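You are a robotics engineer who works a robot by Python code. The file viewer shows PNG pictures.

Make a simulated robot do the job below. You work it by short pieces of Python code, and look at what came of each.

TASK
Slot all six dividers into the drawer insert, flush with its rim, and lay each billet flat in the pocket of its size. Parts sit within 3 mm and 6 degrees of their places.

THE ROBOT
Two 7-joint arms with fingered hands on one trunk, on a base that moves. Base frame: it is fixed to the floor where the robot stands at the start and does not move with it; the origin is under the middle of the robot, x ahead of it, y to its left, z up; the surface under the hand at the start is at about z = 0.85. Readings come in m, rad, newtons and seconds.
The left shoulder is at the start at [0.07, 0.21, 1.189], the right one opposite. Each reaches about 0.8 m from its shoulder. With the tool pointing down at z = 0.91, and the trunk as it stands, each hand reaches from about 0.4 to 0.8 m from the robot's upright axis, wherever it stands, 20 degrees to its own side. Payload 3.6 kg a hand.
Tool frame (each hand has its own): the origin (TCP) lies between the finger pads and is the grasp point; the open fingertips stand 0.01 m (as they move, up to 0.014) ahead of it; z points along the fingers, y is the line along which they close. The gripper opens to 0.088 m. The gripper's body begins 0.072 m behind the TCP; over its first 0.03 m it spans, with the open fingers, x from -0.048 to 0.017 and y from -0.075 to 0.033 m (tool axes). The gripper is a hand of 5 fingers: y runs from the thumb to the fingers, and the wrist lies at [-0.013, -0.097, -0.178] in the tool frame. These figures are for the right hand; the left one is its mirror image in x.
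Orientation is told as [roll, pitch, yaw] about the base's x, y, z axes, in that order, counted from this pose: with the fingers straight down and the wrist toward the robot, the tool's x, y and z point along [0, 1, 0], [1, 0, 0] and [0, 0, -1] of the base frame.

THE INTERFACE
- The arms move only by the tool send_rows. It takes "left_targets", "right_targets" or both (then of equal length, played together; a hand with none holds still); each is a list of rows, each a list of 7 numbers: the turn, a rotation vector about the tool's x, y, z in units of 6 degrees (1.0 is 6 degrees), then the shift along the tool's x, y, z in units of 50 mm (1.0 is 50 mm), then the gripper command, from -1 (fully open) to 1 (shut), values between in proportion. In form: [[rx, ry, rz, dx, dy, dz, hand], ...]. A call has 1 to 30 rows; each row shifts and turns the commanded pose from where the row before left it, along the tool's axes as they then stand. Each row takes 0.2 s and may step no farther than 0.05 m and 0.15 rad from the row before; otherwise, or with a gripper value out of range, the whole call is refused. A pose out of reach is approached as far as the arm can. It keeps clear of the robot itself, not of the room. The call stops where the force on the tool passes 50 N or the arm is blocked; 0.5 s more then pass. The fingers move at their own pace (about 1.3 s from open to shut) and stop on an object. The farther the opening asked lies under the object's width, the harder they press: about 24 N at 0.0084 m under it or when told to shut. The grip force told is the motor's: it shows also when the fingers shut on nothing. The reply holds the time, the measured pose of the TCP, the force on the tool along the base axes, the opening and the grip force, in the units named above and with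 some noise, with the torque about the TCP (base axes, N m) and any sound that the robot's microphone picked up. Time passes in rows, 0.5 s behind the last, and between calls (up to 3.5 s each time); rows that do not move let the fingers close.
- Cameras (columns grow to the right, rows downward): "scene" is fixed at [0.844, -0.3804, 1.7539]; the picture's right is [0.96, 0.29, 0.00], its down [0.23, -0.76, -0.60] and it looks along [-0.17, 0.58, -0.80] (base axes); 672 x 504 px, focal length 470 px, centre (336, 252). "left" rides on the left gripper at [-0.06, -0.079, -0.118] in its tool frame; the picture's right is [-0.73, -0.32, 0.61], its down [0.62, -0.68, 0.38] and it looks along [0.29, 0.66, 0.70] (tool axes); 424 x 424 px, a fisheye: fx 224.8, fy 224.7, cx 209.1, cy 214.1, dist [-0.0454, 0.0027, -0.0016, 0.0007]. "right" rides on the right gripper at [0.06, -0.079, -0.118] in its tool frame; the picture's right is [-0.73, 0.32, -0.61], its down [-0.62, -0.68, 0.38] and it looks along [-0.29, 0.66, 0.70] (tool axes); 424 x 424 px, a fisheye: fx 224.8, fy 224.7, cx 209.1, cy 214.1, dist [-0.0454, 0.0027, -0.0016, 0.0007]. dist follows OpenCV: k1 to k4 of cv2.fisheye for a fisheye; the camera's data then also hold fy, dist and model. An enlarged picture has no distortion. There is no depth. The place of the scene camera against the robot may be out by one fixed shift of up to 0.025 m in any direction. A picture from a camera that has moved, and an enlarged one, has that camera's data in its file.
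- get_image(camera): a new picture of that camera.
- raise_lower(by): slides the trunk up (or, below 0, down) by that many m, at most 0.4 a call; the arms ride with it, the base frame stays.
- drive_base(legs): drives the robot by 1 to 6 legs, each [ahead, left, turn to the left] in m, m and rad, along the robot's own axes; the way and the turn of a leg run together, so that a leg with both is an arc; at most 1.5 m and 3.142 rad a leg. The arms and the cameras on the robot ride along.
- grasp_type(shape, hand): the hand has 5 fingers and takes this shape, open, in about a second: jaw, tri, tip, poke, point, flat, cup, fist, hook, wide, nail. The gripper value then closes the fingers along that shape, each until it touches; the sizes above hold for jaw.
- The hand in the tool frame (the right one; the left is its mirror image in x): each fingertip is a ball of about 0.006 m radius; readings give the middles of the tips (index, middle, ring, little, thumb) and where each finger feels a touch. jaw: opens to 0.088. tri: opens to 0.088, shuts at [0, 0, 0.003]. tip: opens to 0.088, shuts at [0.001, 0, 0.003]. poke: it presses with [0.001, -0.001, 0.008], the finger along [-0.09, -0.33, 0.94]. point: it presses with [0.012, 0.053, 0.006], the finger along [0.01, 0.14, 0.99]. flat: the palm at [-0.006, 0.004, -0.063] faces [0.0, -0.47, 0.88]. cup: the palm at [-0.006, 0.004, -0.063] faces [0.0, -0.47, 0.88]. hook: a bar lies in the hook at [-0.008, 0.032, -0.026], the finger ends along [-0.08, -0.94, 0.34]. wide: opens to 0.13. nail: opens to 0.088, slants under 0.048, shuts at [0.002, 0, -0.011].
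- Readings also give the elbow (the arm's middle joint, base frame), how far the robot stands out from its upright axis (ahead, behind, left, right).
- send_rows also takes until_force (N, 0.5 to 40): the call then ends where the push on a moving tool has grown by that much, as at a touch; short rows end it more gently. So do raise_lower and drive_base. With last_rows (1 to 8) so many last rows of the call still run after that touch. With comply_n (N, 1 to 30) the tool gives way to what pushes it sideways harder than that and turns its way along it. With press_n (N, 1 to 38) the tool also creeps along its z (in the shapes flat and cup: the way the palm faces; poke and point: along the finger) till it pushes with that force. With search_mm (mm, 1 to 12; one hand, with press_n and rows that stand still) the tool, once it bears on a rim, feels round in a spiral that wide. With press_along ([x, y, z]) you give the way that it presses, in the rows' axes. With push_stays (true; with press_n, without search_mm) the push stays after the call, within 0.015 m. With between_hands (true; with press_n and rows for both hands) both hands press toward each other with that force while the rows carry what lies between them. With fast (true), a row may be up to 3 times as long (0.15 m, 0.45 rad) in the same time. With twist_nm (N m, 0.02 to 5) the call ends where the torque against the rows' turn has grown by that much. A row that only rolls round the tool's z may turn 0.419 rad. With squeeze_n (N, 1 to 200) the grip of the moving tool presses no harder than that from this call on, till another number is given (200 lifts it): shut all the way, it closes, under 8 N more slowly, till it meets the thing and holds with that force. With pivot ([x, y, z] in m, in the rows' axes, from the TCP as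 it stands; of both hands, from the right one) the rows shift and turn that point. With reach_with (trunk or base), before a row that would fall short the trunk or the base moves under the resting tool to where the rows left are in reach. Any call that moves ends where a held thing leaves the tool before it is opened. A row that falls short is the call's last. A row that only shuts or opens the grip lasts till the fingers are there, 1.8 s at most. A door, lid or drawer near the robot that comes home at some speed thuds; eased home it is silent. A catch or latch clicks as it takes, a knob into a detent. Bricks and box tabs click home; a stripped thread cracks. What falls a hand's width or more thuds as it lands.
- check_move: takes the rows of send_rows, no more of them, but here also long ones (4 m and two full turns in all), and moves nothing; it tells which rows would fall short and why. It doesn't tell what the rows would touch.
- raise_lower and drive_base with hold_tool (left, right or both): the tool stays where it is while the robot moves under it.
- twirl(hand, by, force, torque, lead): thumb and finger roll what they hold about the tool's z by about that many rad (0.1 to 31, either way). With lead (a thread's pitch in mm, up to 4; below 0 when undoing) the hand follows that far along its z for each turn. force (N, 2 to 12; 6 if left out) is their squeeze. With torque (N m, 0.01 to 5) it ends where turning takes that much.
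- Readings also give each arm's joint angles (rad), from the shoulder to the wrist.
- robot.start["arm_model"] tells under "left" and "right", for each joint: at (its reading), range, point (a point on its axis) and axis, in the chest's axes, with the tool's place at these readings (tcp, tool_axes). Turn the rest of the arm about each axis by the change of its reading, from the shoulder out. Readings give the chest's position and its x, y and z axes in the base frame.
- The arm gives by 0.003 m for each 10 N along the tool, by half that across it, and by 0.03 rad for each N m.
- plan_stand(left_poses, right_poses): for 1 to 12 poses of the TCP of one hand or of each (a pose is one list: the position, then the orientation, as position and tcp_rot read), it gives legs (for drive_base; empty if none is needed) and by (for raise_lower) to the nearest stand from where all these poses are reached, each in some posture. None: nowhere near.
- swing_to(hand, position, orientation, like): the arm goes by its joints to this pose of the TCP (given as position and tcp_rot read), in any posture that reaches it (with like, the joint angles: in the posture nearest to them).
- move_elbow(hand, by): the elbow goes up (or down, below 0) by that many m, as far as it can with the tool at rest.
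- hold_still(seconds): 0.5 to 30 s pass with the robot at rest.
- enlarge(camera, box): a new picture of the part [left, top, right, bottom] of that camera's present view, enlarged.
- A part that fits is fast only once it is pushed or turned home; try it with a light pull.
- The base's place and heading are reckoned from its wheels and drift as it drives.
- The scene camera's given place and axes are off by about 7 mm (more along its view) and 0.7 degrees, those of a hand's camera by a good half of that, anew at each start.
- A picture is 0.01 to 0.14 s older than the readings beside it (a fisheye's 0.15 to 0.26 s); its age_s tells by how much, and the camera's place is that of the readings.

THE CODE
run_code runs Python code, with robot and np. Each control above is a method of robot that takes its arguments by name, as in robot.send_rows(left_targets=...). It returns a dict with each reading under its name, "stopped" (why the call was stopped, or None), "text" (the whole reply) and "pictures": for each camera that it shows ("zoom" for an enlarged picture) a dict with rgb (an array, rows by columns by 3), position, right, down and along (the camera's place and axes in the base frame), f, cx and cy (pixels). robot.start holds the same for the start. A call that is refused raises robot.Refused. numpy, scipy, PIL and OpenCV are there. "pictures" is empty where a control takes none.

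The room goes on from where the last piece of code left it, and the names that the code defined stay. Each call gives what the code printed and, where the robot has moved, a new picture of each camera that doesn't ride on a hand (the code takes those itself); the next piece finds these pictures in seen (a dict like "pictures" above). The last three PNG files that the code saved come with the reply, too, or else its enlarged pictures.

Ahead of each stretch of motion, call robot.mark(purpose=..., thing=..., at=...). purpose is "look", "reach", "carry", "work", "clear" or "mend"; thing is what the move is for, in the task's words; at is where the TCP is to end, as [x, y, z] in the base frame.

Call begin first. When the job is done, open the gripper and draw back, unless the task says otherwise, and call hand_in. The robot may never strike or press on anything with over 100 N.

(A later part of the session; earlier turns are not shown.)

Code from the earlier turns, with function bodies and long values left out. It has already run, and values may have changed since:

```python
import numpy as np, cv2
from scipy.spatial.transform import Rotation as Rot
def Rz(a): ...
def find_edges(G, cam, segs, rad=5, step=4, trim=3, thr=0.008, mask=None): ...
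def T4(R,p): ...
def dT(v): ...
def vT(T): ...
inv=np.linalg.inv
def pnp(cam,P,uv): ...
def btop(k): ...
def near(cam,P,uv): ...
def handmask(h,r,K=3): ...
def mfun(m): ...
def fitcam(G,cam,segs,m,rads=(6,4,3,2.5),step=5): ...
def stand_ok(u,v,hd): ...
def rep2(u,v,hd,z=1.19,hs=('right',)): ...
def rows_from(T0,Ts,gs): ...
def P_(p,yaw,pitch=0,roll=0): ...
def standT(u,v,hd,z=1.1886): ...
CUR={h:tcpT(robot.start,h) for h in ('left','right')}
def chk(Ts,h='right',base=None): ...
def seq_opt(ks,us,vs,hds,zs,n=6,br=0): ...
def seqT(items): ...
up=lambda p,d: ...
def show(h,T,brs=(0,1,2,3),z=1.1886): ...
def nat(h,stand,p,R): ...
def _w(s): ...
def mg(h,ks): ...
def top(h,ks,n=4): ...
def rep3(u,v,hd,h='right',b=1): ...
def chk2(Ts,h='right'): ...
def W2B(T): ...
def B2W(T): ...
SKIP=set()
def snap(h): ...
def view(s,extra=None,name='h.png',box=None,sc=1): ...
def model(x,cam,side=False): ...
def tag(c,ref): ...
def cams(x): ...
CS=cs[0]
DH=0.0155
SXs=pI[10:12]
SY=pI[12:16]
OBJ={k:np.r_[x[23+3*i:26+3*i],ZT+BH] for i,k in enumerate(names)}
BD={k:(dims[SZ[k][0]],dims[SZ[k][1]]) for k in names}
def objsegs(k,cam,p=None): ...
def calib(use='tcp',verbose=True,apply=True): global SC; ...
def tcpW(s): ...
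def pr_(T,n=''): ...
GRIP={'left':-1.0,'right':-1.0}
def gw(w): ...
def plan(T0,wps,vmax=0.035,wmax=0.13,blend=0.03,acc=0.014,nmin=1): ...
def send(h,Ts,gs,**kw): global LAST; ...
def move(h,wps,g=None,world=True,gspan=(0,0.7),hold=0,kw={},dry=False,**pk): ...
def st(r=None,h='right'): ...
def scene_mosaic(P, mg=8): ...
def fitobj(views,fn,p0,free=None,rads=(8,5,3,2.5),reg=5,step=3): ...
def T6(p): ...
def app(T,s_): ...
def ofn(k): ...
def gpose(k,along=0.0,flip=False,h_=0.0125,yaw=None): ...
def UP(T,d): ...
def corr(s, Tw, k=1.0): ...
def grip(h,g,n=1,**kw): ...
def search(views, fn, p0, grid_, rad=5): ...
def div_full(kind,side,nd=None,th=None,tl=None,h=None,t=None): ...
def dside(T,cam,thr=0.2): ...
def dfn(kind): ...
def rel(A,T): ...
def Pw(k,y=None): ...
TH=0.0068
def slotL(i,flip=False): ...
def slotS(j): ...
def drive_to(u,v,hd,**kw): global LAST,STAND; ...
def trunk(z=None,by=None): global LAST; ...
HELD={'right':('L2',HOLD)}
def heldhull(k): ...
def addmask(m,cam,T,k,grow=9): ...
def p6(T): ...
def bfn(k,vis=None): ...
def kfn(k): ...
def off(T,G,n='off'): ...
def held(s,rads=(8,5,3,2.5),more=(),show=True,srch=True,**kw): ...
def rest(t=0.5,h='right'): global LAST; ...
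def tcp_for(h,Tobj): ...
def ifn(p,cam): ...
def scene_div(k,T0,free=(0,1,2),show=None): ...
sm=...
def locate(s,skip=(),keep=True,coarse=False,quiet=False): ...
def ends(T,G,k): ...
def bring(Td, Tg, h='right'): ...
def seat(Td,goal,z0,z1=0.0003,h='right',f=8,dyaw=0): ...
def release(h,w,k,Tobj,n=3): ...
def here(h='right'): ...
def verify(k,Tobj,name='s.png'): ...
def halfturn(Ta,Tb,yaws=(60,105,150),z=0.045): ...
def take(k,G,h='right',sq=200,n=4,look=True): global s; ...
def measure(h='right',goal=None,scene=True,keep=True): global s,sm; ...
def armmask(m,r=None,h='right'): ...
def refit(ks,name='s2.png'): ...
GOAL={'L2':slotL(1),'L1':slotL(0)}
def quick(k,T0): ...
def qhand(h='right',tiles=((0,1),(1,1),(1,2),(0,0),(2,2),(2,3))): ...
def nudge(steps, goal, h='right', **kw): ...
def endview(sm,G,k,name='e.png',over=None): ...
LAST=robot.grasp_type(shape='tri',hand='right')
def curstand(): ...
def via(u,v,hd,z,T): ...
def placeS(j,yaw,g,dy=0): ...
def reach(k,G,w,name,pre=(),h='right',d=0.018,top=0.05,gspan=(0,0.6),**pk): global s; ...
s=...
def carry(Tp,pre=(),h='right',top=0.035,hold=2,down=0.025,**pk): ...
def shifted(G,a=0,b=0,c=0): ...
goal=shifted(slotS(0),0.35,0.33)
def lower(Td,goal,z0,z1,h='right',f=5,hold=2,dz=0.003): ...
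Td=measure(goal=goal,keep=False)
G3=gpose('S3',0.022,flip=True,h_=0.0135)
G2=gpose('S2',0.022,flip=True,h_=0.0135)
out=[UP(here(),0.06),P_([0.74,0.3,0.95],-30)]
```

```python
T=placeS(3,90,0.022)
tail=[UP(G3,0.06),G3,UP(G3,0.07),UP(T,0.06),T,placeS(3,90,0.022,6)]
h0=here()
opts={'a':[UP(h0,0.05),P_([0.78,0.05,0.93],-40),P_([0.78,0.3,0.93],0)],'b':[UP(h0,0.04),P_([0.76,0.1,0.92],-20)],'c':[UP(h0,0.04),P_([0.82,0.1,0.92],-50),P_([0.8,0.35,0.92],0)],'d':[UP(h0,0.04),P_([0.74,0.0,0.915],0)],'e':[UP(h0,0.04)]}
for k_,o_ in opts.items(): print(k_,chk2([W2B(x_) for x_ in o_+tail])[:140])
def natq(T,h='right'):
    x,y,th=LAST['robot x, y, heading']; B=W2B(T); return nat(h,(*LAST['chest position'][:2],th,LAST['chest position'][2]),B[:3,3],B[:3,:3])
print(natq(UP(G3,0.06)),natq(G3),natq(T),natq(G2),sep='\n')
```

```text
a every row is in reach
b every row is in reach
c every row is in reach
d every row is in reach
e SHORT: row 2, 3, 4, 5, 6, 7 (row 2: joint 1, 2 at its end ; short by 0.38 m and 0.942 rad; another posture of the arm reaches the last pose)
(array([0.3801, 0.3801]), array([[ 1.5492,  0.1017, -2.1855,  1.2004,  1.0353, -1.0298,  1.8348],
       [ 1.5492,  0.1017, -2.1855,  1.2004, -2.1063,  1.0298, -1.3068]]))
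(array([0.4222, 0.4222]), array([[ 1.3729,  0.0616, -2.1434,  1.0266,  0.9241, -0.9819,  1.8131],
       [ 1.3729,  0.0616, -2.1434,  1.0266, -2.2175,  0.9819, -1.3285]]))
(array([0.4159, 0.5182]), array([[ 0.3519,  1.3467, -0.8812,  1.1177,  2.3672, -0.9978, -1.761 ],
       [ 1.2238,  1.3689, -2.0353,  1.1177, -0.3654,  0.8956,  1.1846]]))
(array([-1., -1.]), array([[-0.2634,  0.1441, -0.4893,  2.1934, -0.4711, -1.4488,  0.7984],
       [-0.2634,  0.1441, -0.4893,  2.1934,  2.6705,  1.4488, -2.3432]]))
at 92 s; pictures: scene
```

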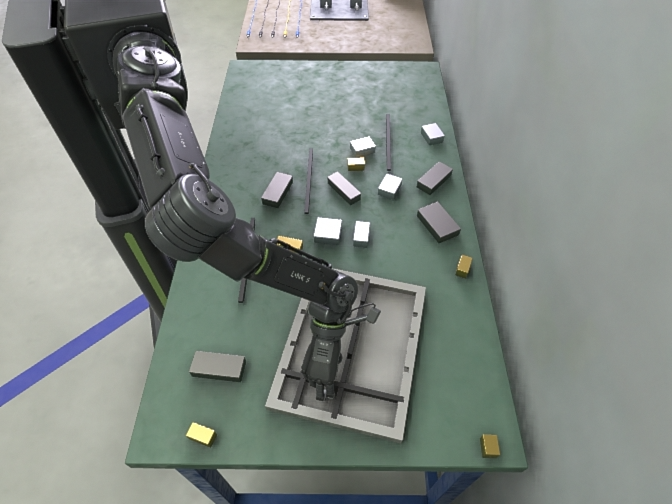

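```python
reach('S3',G3,0.026,'second short divider',pre=[UP(h0,0.04),P_([0.775,0.07,0.92],-30),P_([0.76,0.3,0.925],0)],top=0.055,vmax=0.045)
_=refit(['L1','L2','S4'])
```

```text
t=98.7 W [0.689  0.6714 0.8828] [-0.46  0.   13.65] err [1.6 2.1 1.3] [-0.45 -0.1   0.03] F [1.0, 0.1, -0.2] M [-0.02, -0.03, 0.0] open 0.0263 0.1 q [ 1.27  0.16 -1.84  1.1   0.73 -1.14  1.69]
    right joints allow a turn about the tool's z of: [0.698, -0.873]
   tips [[0.0068, 0.0182, 0.0041], [-0.0069, 0.0187, 0.0031], [-0.0215, -0.0051, -0.0466], [-0.0312, -0.0073, -0.052], [-0.0003, -0.0189, 0.0016]]
locate err 0.34 inl 723 / 990 dTCP mm [-1.9  3.3 -0.3] deg [ 0.13 -0.06  0.07]
cam [0.6871 0.6748 0.8825] [-0.35 -0.09 13.72]
goal [0.6874 0.6693 0.8635] [ 0.    0.   13.62]
object moved [-0.03  0.14 -0.    0.  ] [(0.11, 549)]
insert shift [-0.08  0.06 -0.    0.  ] [(0.12, 2164)]
L1 [(0.6, 791)] mm [0.58 0.01 0.  ] deg [ 0.    0.   -0.15]
L2 [(0.6, 782)] mm [ 0.34 -0.03  0.  ] deg [ 0.    0.   -0.19]
S4 [(0.34, 741)] mm [0.63 0.32 0.  ] deg [0.   0.   0.17]
at 99 s; pictures: scene, h.png, s2.png
```

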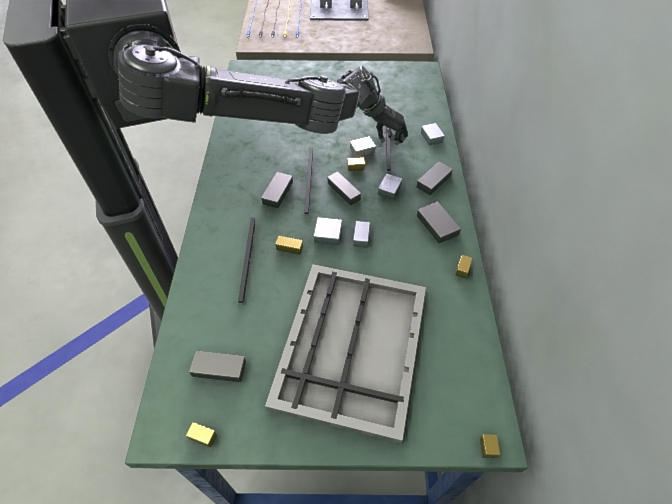

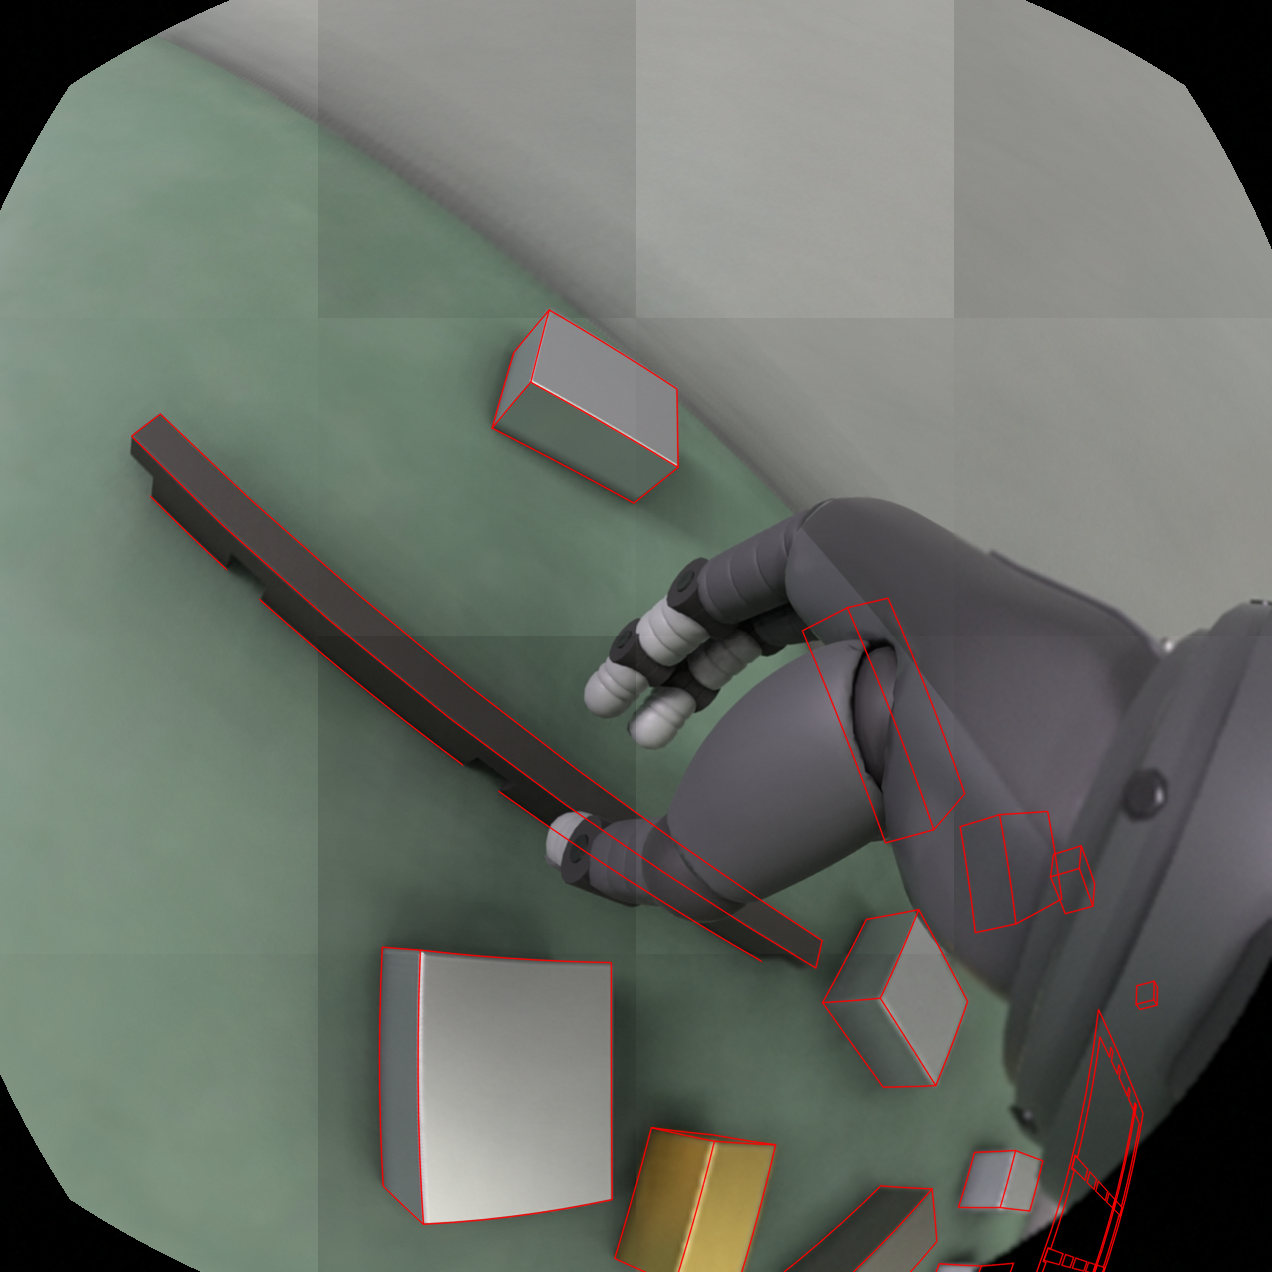

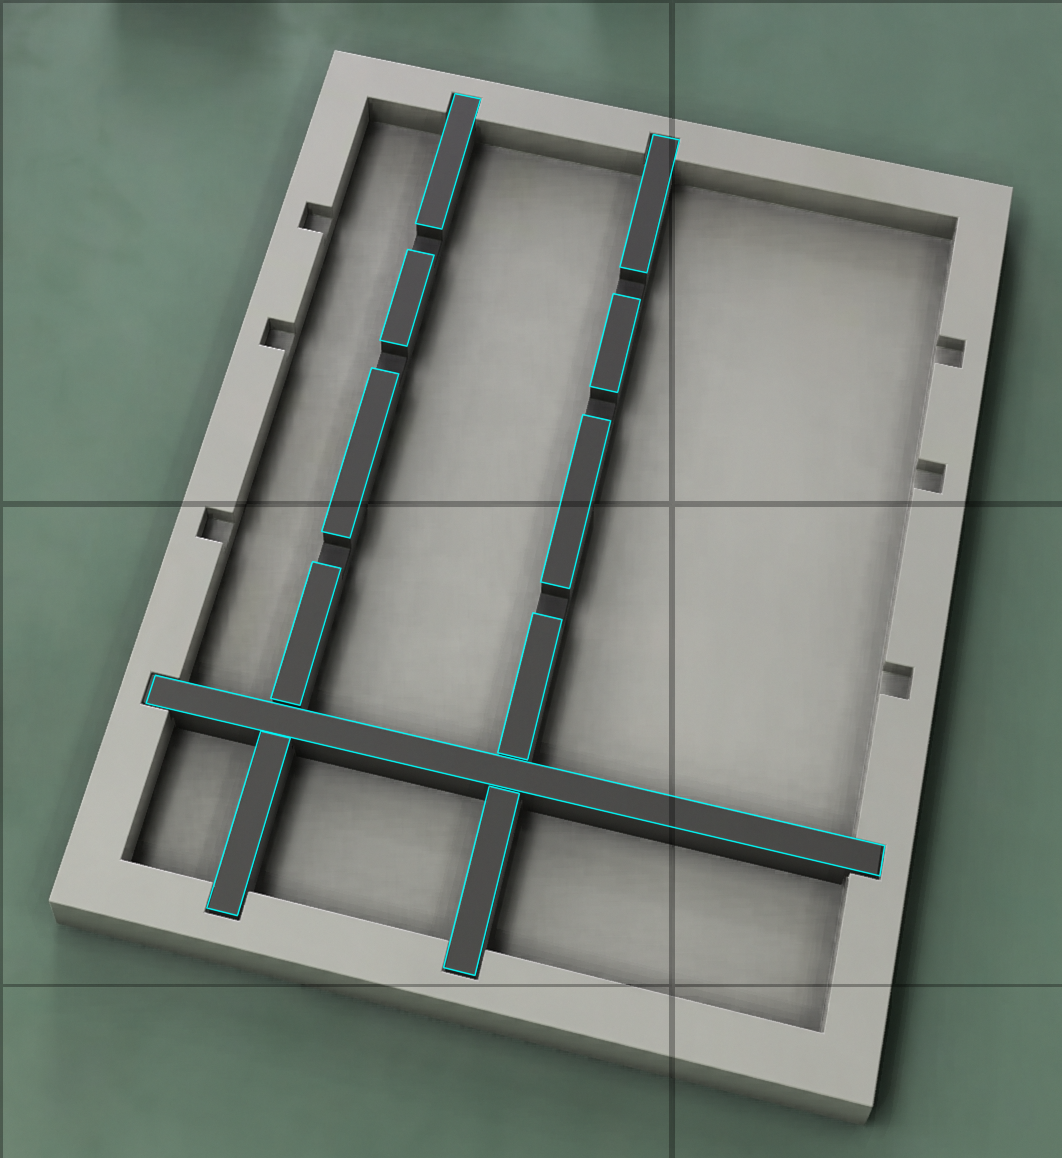

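```python
print(app(inv(G3),objsegs('al1',CS)[:4,0]).round(4))
def take(k,G,h='right',sq=200,n=3,look=True,w=None,dy=0.0015,f=None):
    global s
    r=move(h,[corr(s,G@T4(np.eye(3),[0,dy,0]))],g=None if w is None else gw(w),gspan=(0,0.3),vmax=0.008,acc=0.005,kw={} if f is None else dict(until_force=f))
    if r['stopped']: return None
    grip(h,1.0,n=n,squeeze_n=sq)
    SKIP.add(k); HELD[h]=(k,inv(G@T4(np.eye(3),[0,dy,0]))@T6(OBJ[k]))
    if look:
        s=snap(h); locate(s,keep=False); return held(s)
Td=take('S3',G3,w=0.021,f=4)
if Td is not None: pr_(tcpW(s)); off(Td,T6(OBJ['S3']))
```

```text
[[-0.0425 -0.092  -0.0112]
 [-0.0178 -0.0371 -0.0112]
 [ 0.0233 -0.0556 -0.0112]
 [-0.0014 -0.1105 -0.0112]]
t=100.1 W [0.6916 0.6657 0.8642] [-0.06  0.   13.71] err [2.4 1.4 1.7] [-0.38 -0.18  0.19] F [0.8, 0.1, 0.3] M [-0.02, 0.01, -0.01] open 0.0205 0.1 q [ 1.24  0.15 -1.85  1.06  0.7  -1.1   1.7 ]
    right joints allow a turn about the tool's z of: [0.698, -0.873]
t=101.8 W [0.6917 0.6658 0.8639] [-0.06 -0.06 13.71] err [2.5 1.5 1.4] [-0.37 -0.23  0.19] F [1.0, 1.2, -0.3] M [-0.06, -0.03, -0.04] open 0.002 24.2 q [ 1.24  0.15 -1.85  1.06  0.7  -1.1   1.7 ]
    right_touch: [[0.0072, 0.0027, 0.0031], [-0.008, 0.0049, 0.0034], -, -, [-0.0006, -0.0059, 0.0019]]
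    right joints allow a turn about the tool's z of: [0.698, -0.873]
   tips [[0.0075, 0.006, 0.0028], [-0.0074, 0.0086, 0.0039], [-0.0209, -0.006, -0.0514], [-0.0303, -0.006, -0.0564], [-0.0024, -0.0094, 0.002]]
locate err 0.38 inl 439 / 630 dTCP mm [-1.5  3.4 -0.5] deg [ 0.22  0.14 -0.04]
held S3 [(0.13, 941)] slip mm [ 0.1 -1.3  1. ] deg [-2.81 -0.43  7.59] | in hand [21.9 -2.8 -3. ] [  -2.83   -0.24 -172.4 ]
 [0.6903 0.6691 0.8634] [ 0.19  0.03 13.67]
off mm [ 0.95 -0.13  0.97] deg [-2.83 -0.24  7.65]
at 102 s; pictures: scene, h.png
```

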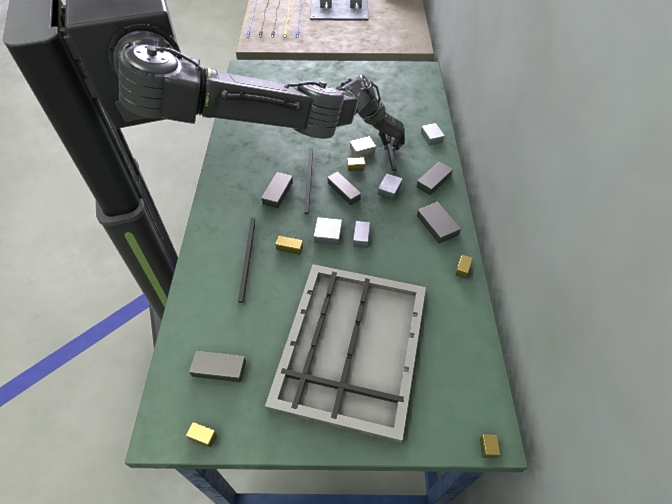

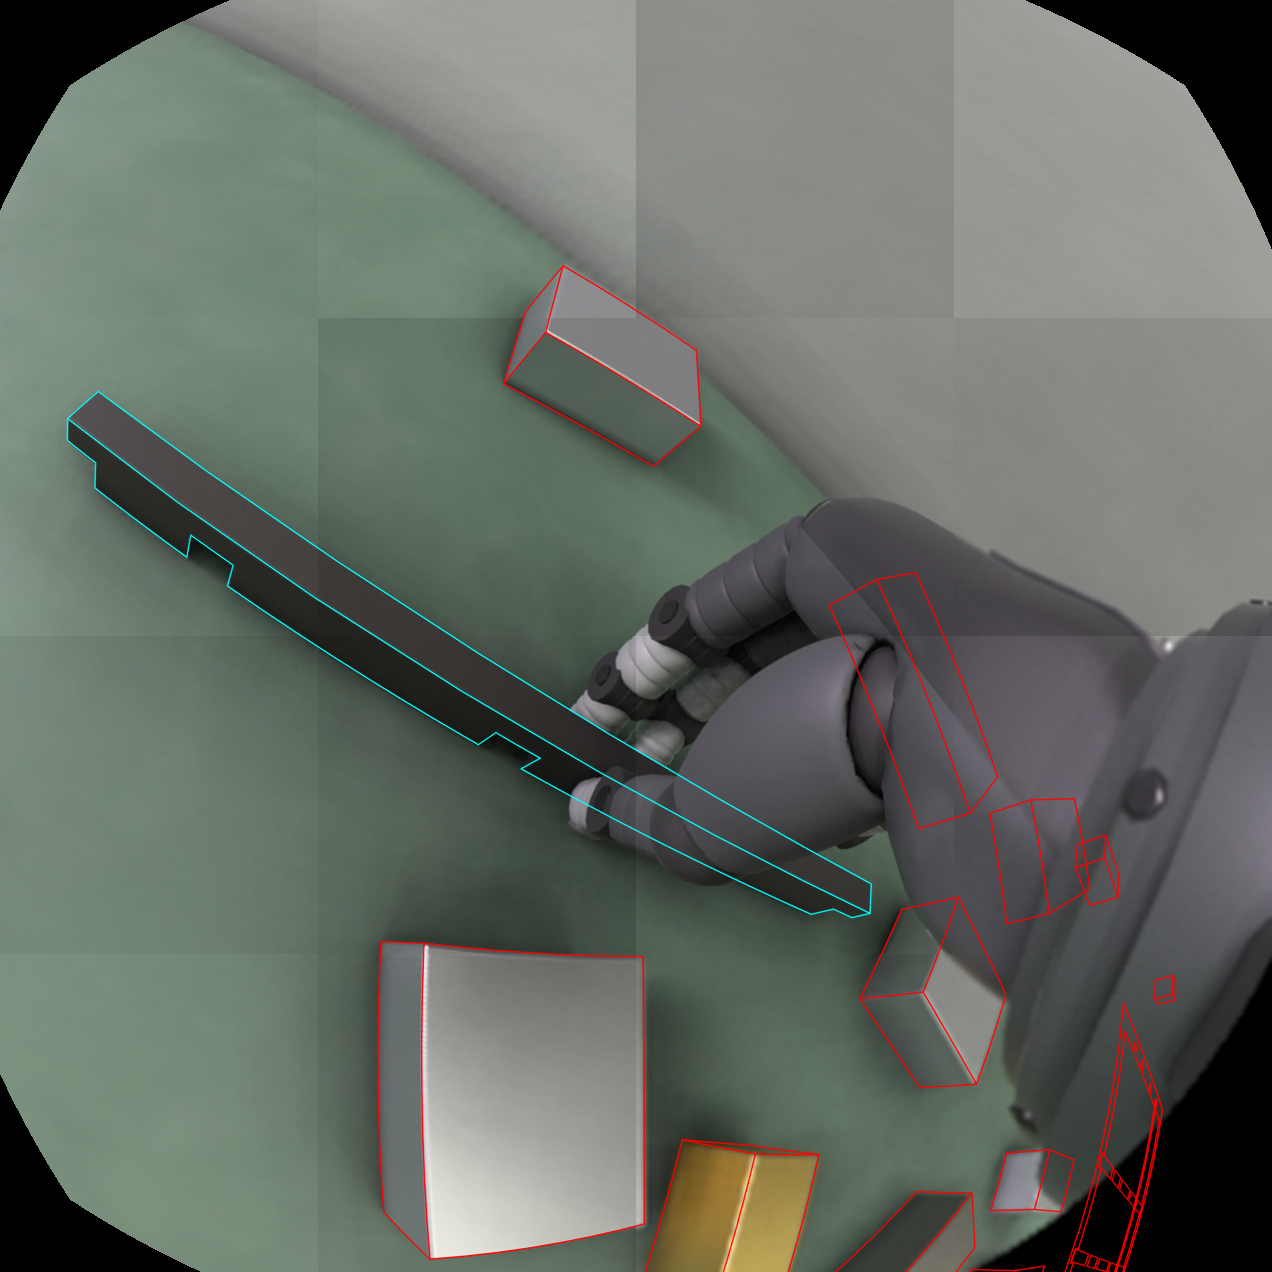

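```python
def goalS(j):
    G=slotS(j); d=np.array([app(inv(G)@T6(OBJ[k]),np.array([SY[j],0,0]))[:2]-[SXs[i],0] for i,k in ((0,'L1'),(1,'L2'))])*1e3
    lo=np.minimum(d.min(0),0); hi=np.maximum(d.max(0),0); m=(lo+hi)/2; print('crossings',d.round(2).tolist(),'aim',m.round(2)); return shifted(G,*m)
def typical(H,yaw=2.5,pitch=4.0,roll=2.9):
    flip=H[0,0]<0; R=np.diag([1,-1,-1.])@Rot.from_euler('xyz',np.radians([roll,pitch,yaw])).as_matrix()@(Rz(np.pi) if flip else np.eye(3))
    return T4(R,[H[0,3],-0.002,H[2,3]+0.0013])
GOAL['S3']=slotS(3); goal=goalS(3); HELD['right']=('S3',typical(HELD['right'][1]))
Tp=tcp_for('right',UP(goal,DH+0.008)); pr_(Tp)
robot.mark(purpose='carry',thing='second short divider',at=W2B(tcp_for('right',goal))[:3,3].tolist())
if carry(Tp,pre=[UP(here(),0.07)],top=0.04,hold=3): Td=measure(goal=goal)
```

```text
crossings [[0.23, 0.58], [0.34, 0.34]] aim [0.17 0.29]
 [0.7703 0.1416 0.8909] [ 4.12 -2.72 90.54]
rows 22
t=108.3 W [0.7727 0.1455 0.8929] [ 3.85 -2.57 90.48] err [2.3 3.8 2. ] [-0.15 -0.27 -0.07] F [-0.4, -0.1, -0.3] M [-0.01, 0.0, -0.01] open 0.002 24.4 q [ 1.17  1.4  -1.9   1.11  2.73 -0.99 -1.85]
    right_touch: [[0.0065, 0.004, 0.0045], [-0.007, 0.0036, 0.003], -, -, [-0.0006, -0.0062, 0.0017]]
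    right joints allow a turn about the tool's z of: [0.698, -0.524]
locate err 0.53 inl 951 / 1548 dTCP mm [-1.5 -5.1  0.2] deg [0.03 0.06 0.1 ]
held S3 [(1.04, 172)] slip mm [-2.3  1.1 -1.2] deg [-4.92 -1.47  6.92] | in hand [24.2 -1.1 -0.3] [  -8.37   -4.79 -170.45]
hand cam mm [-1.63 -0.18 24.37] deg [-5.06 -1.67  6.94]
held S3 [(1.12, 177), (0.45, 141)] slip mm [1.9 0.5 0.4] deg [ 0.14 -0.75 -0.11] | in hand [22.5 -0.2 -0.8] [  -8.23   -5.54 -170.45]
both mm [ 0.16  0.55 24.79] deg [-4.88 -2.41  6.87]
   ends (along,side,up) mm [[1.13, -14.15, 20.32], [-0.82, 15.25, 29.26]]
at 108 s; pictures: scene, h.png, s.png
```

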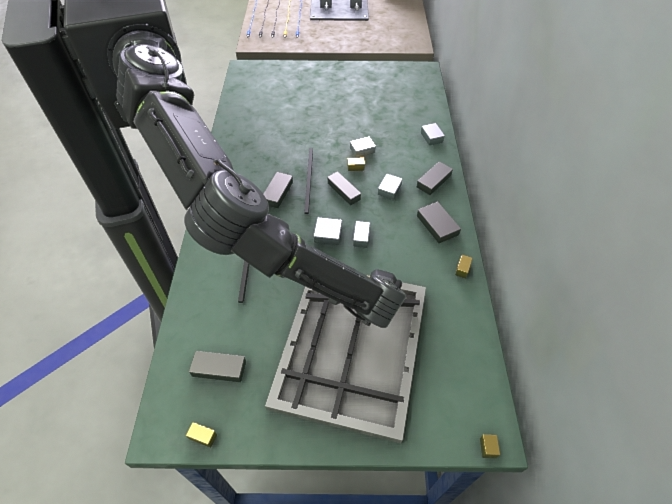

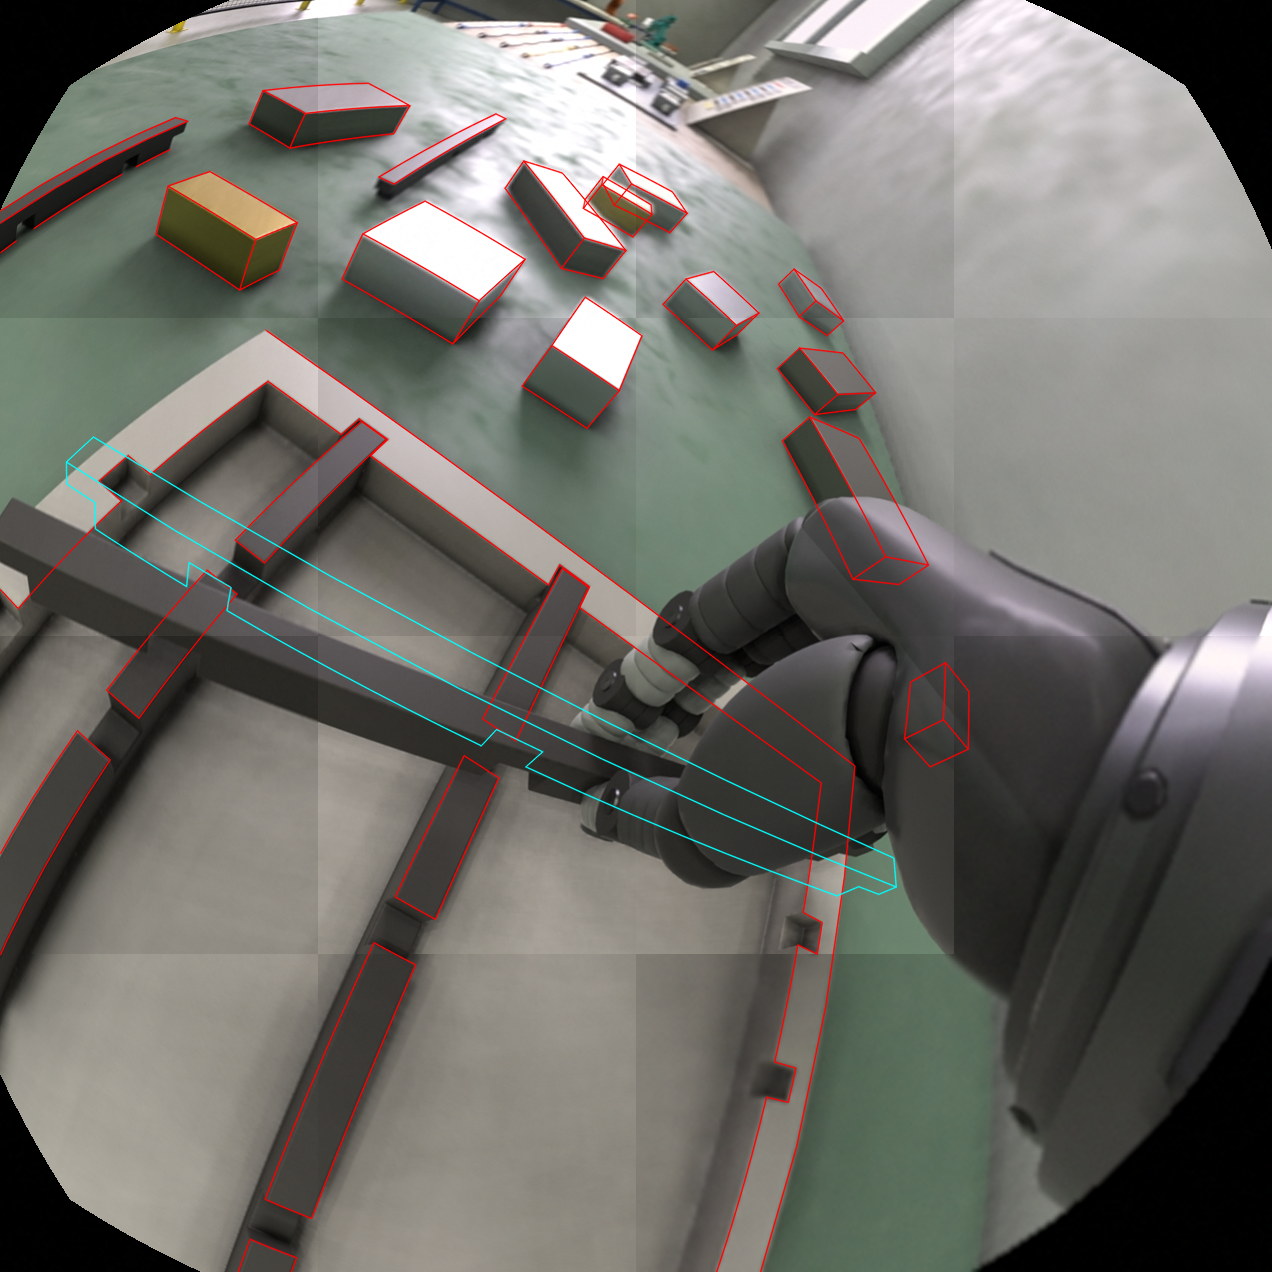

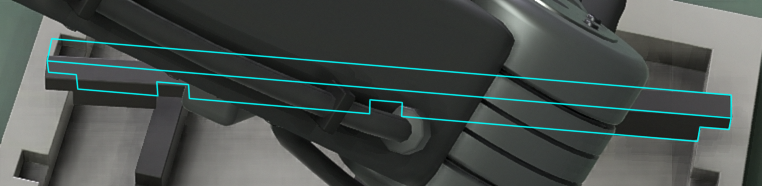

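```python
def held(s,rads=(8,5,3,2.5),more=(),show=True,srch=True,rng=22,**kw):
    h=s['h']; k,H=HELD[h]; A=tcpW(s); T0=A@H; p0=p6(T0)
    if srch:
        piv=A[:3,3]; b=[]
        for a in (np.arange(-rng,rng+.1,1.) if k not in BD else np.arange(-9,9.1,3.)):
            for dx in (-0.003,-0.001,0.001,0.003):
                T=T4(np.eye(3),piv+A[:3,1]*dx)@T4(Rz(np.radians(a)),[0,0,0])@T4(np.eye(3),-piv)@T0; p=p6(T)
                try: b.append((len(find_edges(s['G'],s['cam'],kfn(k)(p,s['cam'])(p),5,step=8,mask=mfun(s['m']),thr=0.012)[0]),p))
                except Exception: pass
        b.sort(key=lambda t:-t[0]); res=[]
        for _,p in b[:4]:
            try: p,e=fitobj([s],kfn(k),p,rads=(12,8,5,3,2.5),step=4); res.append((e[0][1]/(0.3+e[0][0]),p))
            except Exception: pass
        p0=max(res,key=lambda t:t[0])[1]
    p,e=fitobj([s,*more],kfn(k),p0,rads=rads,step=2,**kw)
    H2=inv(A)@T6(p); HELD[h]=(k,H2); d=inv(H)@H2
    print('held',k,e,'slip mm',(d[:3,3]*1e3).round(1),'deg',np.degrees(vT(d)[:3]).round(2),'| in hand',(H2[:3,3]*1e3).round(1),np.degrees(Rot.from_matrix(np.diag([1,-1,-1.])@H2[:3,:3]).as_euler('xyz')).round(2))
    s['extra']=kfn(k)(p,s['cam'])(p)
    if show: view(s,s['extra'])
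    return T6(p)
HELD['right']=('S3',typical(HELD['right'][1],yaw=8)); Td=held(s); print(LAST['right_fingertips'])
for i in range(3):
    LAST=robot.hold_still(seconds=0.7); print(LAST['clock'],LAST['right_opening'],LAST['right_finger_force'],np.array(LAST['right_fingertips'])[[0,1,4]].ravel()*1e3,end=' '); Td=qhand(tiles=((0,1),(1,1),(1,2),(0,2),(2,2)))
Td=measure(goal=goal)
```

```text
held S3 [(0.34, 722)] slip mm [ 1.5 -3.2 -1.4] deg [-5.7   3.41 12.8 ] | in hand [20.4 -5.   1.6] [  -8.98    0.73 -159.63]
[[0.007, 0.0068, 0.004], [-0.0069, 0.0063, 0.0029], [-0.0214, -0.0042, -0.0552], [-0.0304, -0.0042, -0.0589], [0.0001, -0.0088, 0.0021]]
109.0 0.0017 24.4 [ 5.4  7.8  3.7 -9.2  5.5  1.3  2.6 -8.7  3.5] held S3 [(1.23, 271)] slip mm [ 2.4 13.9 -1.1] deg [  8.39  -4.93 -28.18] | in hand [22.9  8.5  4.9] [  0.97  -6.28 172.62]
109.7 0.0014 24.2 [ 7.1  8.1  3.8 -6.2  6.1  2.8  1.9 -8.5  2. ] held S3 [(0.18, 953)] slip mm [ 0.2 -5.3  5.6] deg [-3.5   2.15 -0.33] | in hand [24.   3.2 -0.6] [ -2.51  -4.14 172.26]
110.4 0.0014 23.8 [ 7.   5.4  2.8 -7.7  8.4  4.2 -3.2 -9.6  1.9] held S3 [(0.27, 865)] slip mm [ 0.6 -7.1  0.3] deg [-2.2   0.38 17.89] | in hand [24.4 -3.9 -1.2] [  -5.76   -2.46 -169.9 ]
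locate err 0.5 inl 1002 / 1600 dTCP mm [-1.5 -4.6  0.9] deg [0.03 0.05 0.09]
held S3 [(0.25, 866)] slip mm [ 0. -0.  0.] deg [0.   0.01 0.01] | in hand [24.3 -3.9 -1.2] [  -5.75   -2.44 -169.89]
hand cam mm [-1.61 -2.41 26.03] deg [-2.56  0.77  7.71]
held S3 [(0.26, 866), (1.42, 53)] slip mm [-0.  0. -0.] deg [-0.01 -0.02 -0.01] | in hand [24.4 -3.9 -1.2] [  -5.76   -2.46 -169.9 ]
both mm [-1.66 -2.41 26.02] deg [-2.57  0.75  7.7 ]
   ends (along,side,up) mm [[-0.56, -18.62, 27.97], [-2.76, 13.79, 24.08]]
at 110 s; pictures: scene, h.png, s.png
```

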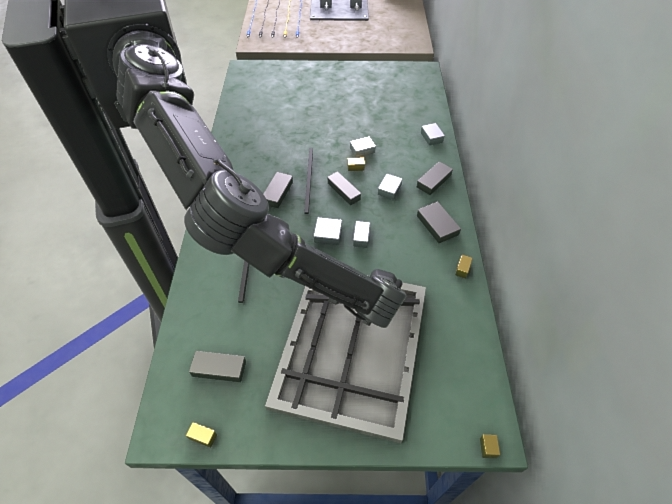

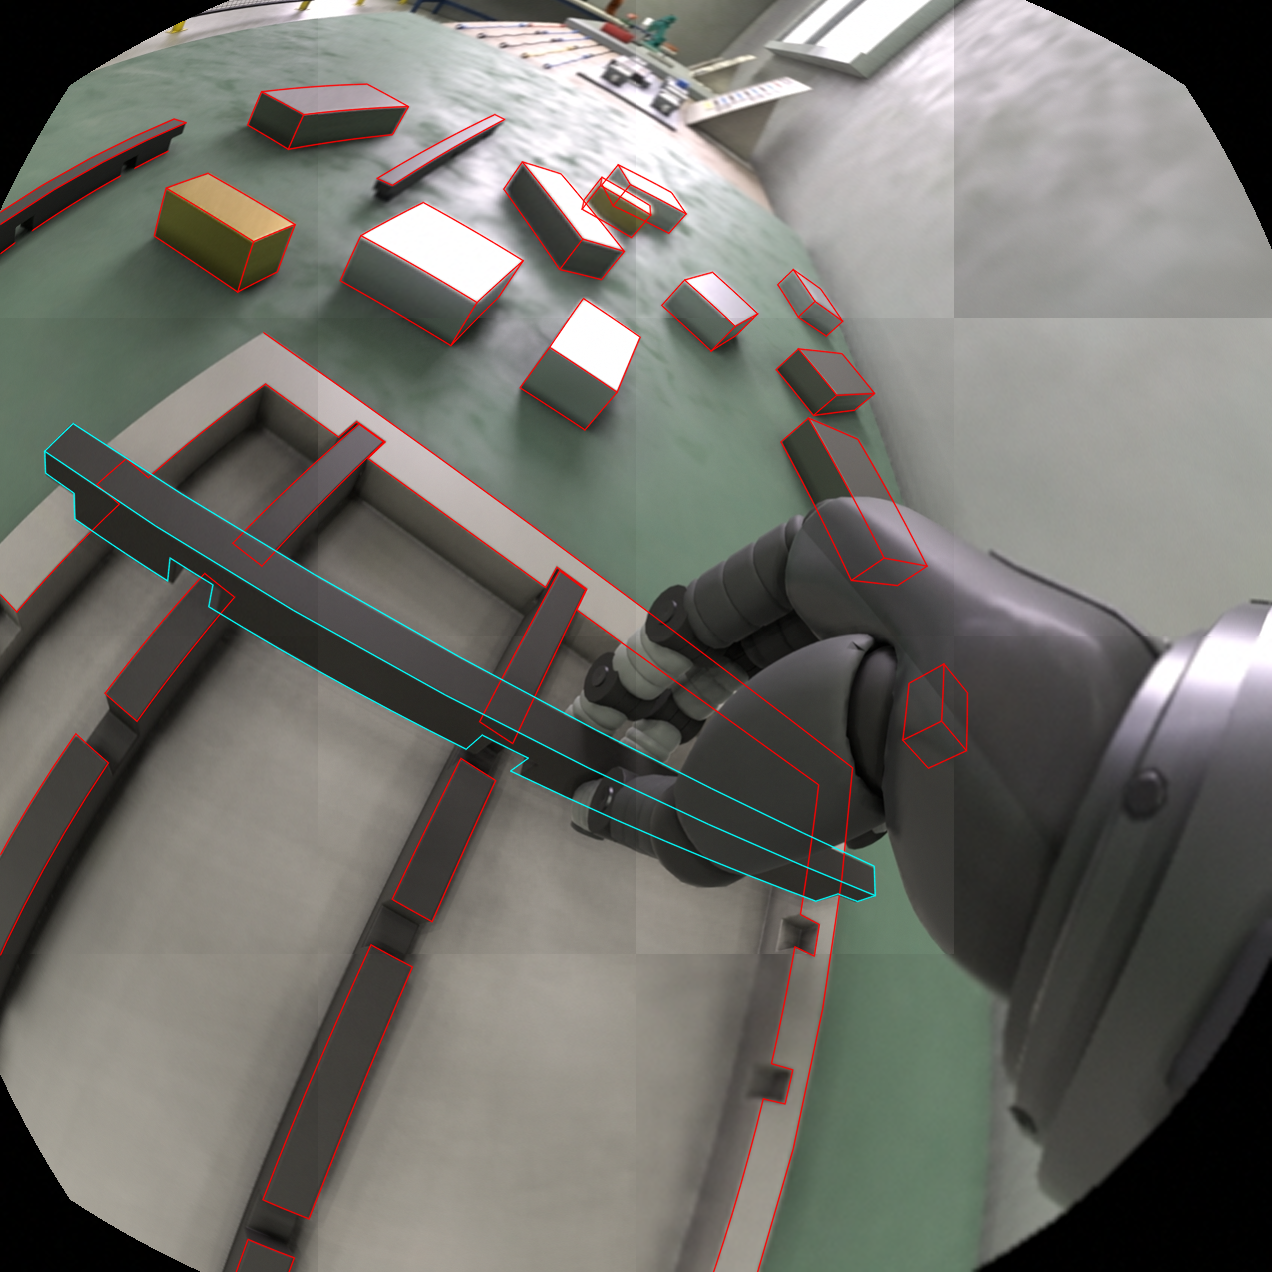

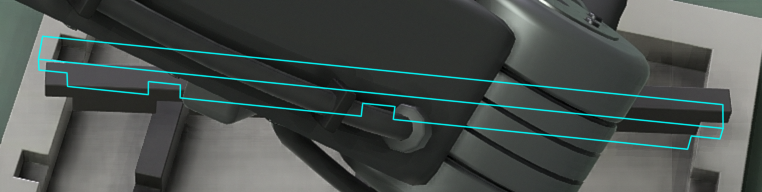

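```python
TL5=((0,1),(1,1),(1,2),(0,2),(2,2))
def watch(n=3,dt=0.6,h='right'):
    global LAST
    for i in range(n):
        LAST=robot.hold_still(seconds=dt); print(LAST['clock'],LAST[h+'_opening'],LAST[h+'_finger_force'],np.array(LAST[h+'_fingertips'])[[0,1,4]].ravel()*1e3,end=' '); Td=qhand(tiles=TL5)
    return Td
HELD['right']=('S3',typical(HELD['right'][1],yaw=4))
grip('right',1.0,n=2,squeeze_n=7)
Td=watch(4); view(s,None)
```

```text
t=111.4 W [0.7728 0.1456 0.8931] [ 3.85 -2.57 90.48] err [2.4 3.9 2.2] [-0.15 -0.27 -0.07] F [-0.5, -0.1, -0.5] M [0.01, 0.0, -0.02] open 0.003 7.9 q [ 1.17  1.4  -1.9   1.11  2.73 -0.99 -1.85]
    right_touch: [[0.0066, 0.0038, 0.0041], [-0.0081, 0.0043, 0.0023], -, -, [-0.0015, -0.0061, 0.0034]]
    right joints allow a turn about the tool's z of: [0.698, -0.524]
   tips [[0.0081, 0.0061, 0.0042], [-0.0076, 0.0085, 0.0029], [-0.0214, -0.0042, -0.0552], [-0.0304, -0.0042, -0.0589], [-0.0012, -0.0097, 0.0035]]
112.0 0.0029 7.2 [ 8.1  6.1  4.2 -7.8  7.8  3.7 -1.2 -9.7  3.5] held S3 [(0.29, 954)] slip mm [1.2 0.2 0.2] deg [-0.38 -1.41 -0.8 ] | in hand [23.2 -1.7 -0.1] [  -3.22   -5.45 -176.72]
112.6 0.0029 7.0 [ 8.1  6.1  4.2 -7.8  7.8  3.7 -1.2 -9.7  3.5] held S3 [(0.32, 943)] slip mm [-0.  -0.2  0.2] deg [-0.48  0.75  0.97] | in hand [23.2 -1.9 -0.4] [  -3.79   -4.64 -175.8 ]
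113.2 0.0029 7.1 [  8.1   6.1   4.2  -7.8   7.8   3.7   0.  -10.3   2.6] held S3 [(0.32, 940)] slip mm [-0.1  0.1  0. ] deg [-0.02  0.   -0.21] | in hand [23.3 -1.8 -0.4] [  -3.79   -4.65 -176.01]
113.8 0.0029 6.7 [  8.1   6.1   4.2  -7.8   7.8   3.7   0.  -10.3   2.6] held S3 [(0.28, 959)] slip mm [-0.2  0.6  0. ] deg [-0.07 -0.04 -1.28] | in hand [23.5 -1.3 -0.3] [  -3.75   -4.78 -177.29]
at 114 s; pictures: scene, h.png
```

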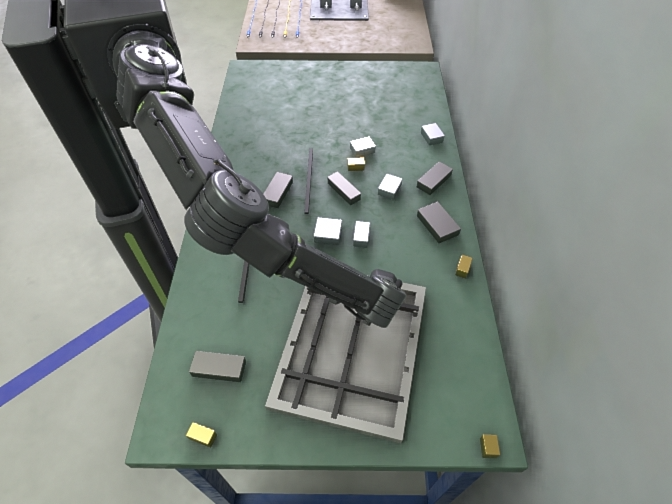

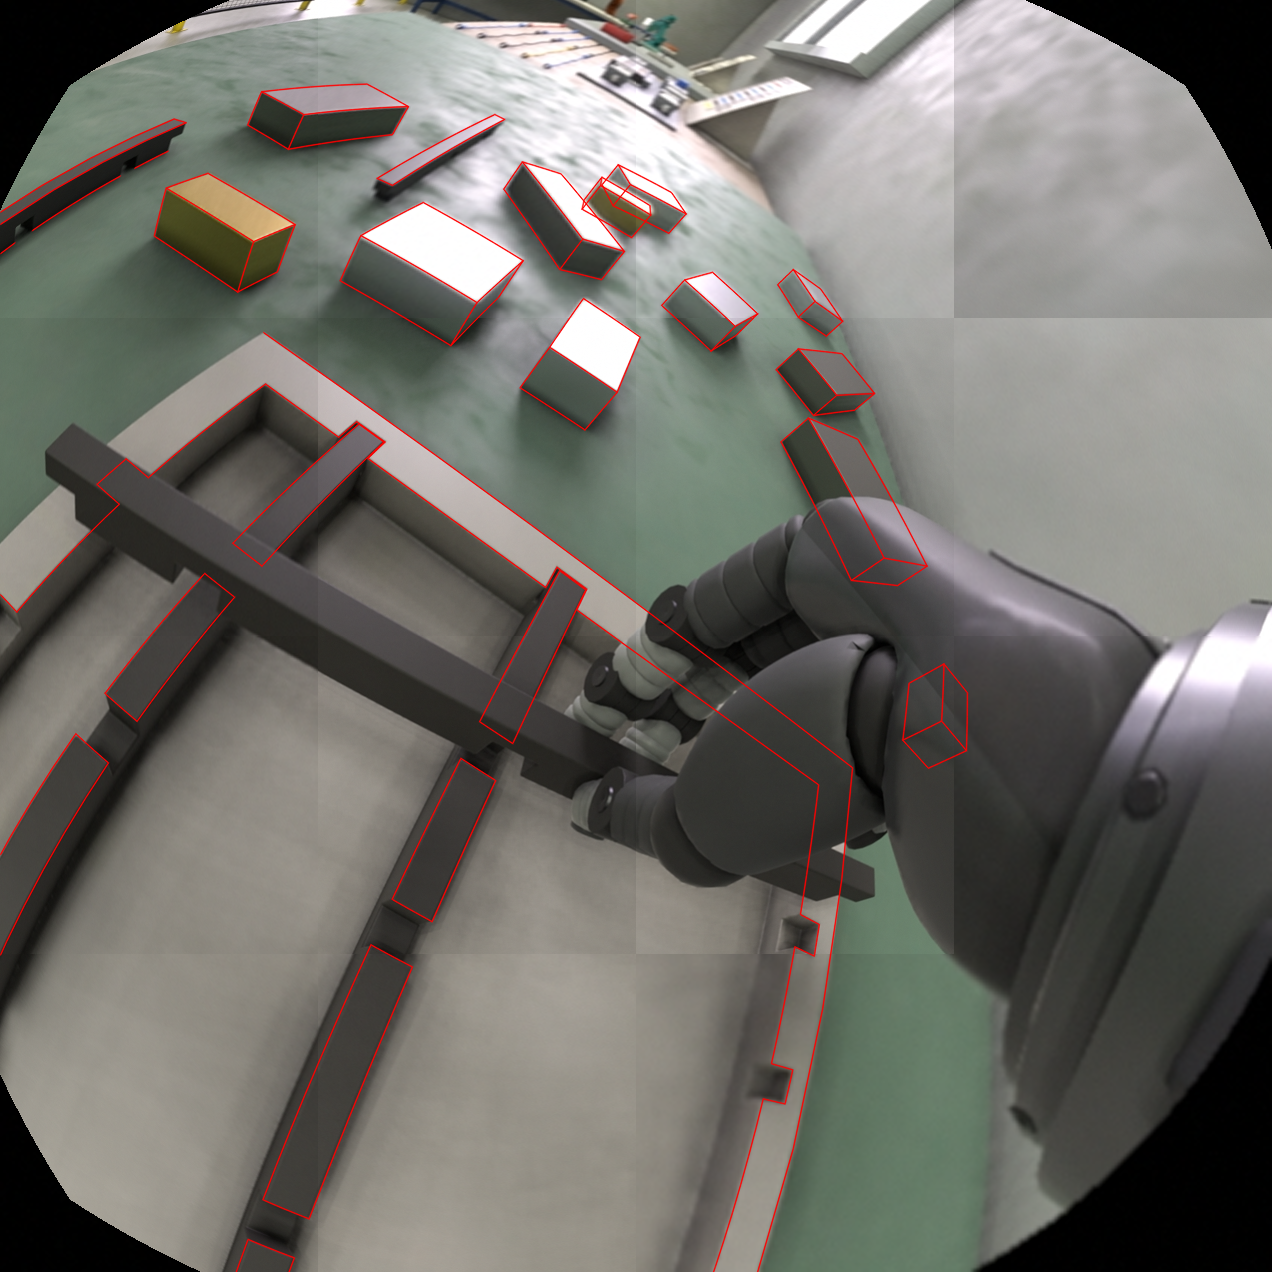

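```python
Td=measure(goal=goal,keep=False)
robot.mark(purpose='work',thing='second short divider',at=W2B(tcp_for('right',goal))[:3,3].tolist())
move('right',[bring(Td,UP(goal,DH+0.0025))],vmax=0.005,wmax=0.03,acc=0.004,hold=2)
Td=measure(goal=goal,keep=False)
```

```text
locate err 0.54 inl 989 / 1616 dTCP mm [-1.4 -4.6  0.9] deg [0.03 0.05 0.09]
held S3 [(0.27, 963)] slip mm [ 0. -0.  0.] deg [0.01 0.02 0.01] | in hand [23.5 -1.3 -0.3] [  -3.74   -4.76 -177.28]
hand cam mm [-0.71  0.15 25.25] deg [-0.95 -0.98  0.2 ]
held S3 [(0.28, 958), (0.54, 139)] slip mm [ 0.2 -0.   0. ] deg [-0.    0.08  0.06] | in hand [23.3 -1.3 -0.4] [  -3.75   -4.67 -177.22]
both mm [-0.54  0.14 25.29] deg [-0.95 -0.9   0.26]
   ends (along,side,up) mm [[-0.53, -0.43, 23.39], [-0.56, 0.7, 27.2]]
t=115.0 W [0.7733 0.1441 0.8851] [ 4.77 -3.49 90.02] err [2.4 2.6 1.8] [-0.14 -0.3  -0.22] F [-0.1, -0.1, -0.8] M [-0.01, 0.0, -0.03] open 0.0029 7.0 q [ 1.13  1.37 -1.9   1.05  2.79 -1.02 -1.89]
    right_touch: [[0.0084, 0.0024, 0.0038], [-0.0069, 0.0039, 0.0031], -, -, [-0.0002, -0.0062, 0.0031]]
    right joints allow a turn about the tool's z of: [0.698, -0.524]
locate err 0.54 inl 1011 / 1626 dTCP mm [-1.1 -3.1  0.9] deg [ 0.06 -0.01  0.03]
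held S3 [(0.28, 958)] slip mm [-0.2  0.  -0.1] deg [-0.02 -0.21 -0.1 ] | in hand [23.5 -1.3 -0.3] [  -3.76   -4.89 -177.31]
hand cam mm [ 0.08  0.3  17.51] deg [ 0.01 -0.3  -0.31]
held S3 [(0.33, 964), (1.32, 114)] slip mm [ 0.2 -0.1  0. ] deg [0.21 0.1  0.01] | in hand [23.4 -1.4 -0.3] [  -3.55   -4.79 -177.31]
both mm [ 0.23  0.21 17.54] deg [ 0.22 -0.2  -0.31]
   ends (along,side,up) mm [[0.23, 0.86, 17.12], [0.23, -0.44, 17.96]]
at 115 s; pictures: scene, h.png, s.png
```

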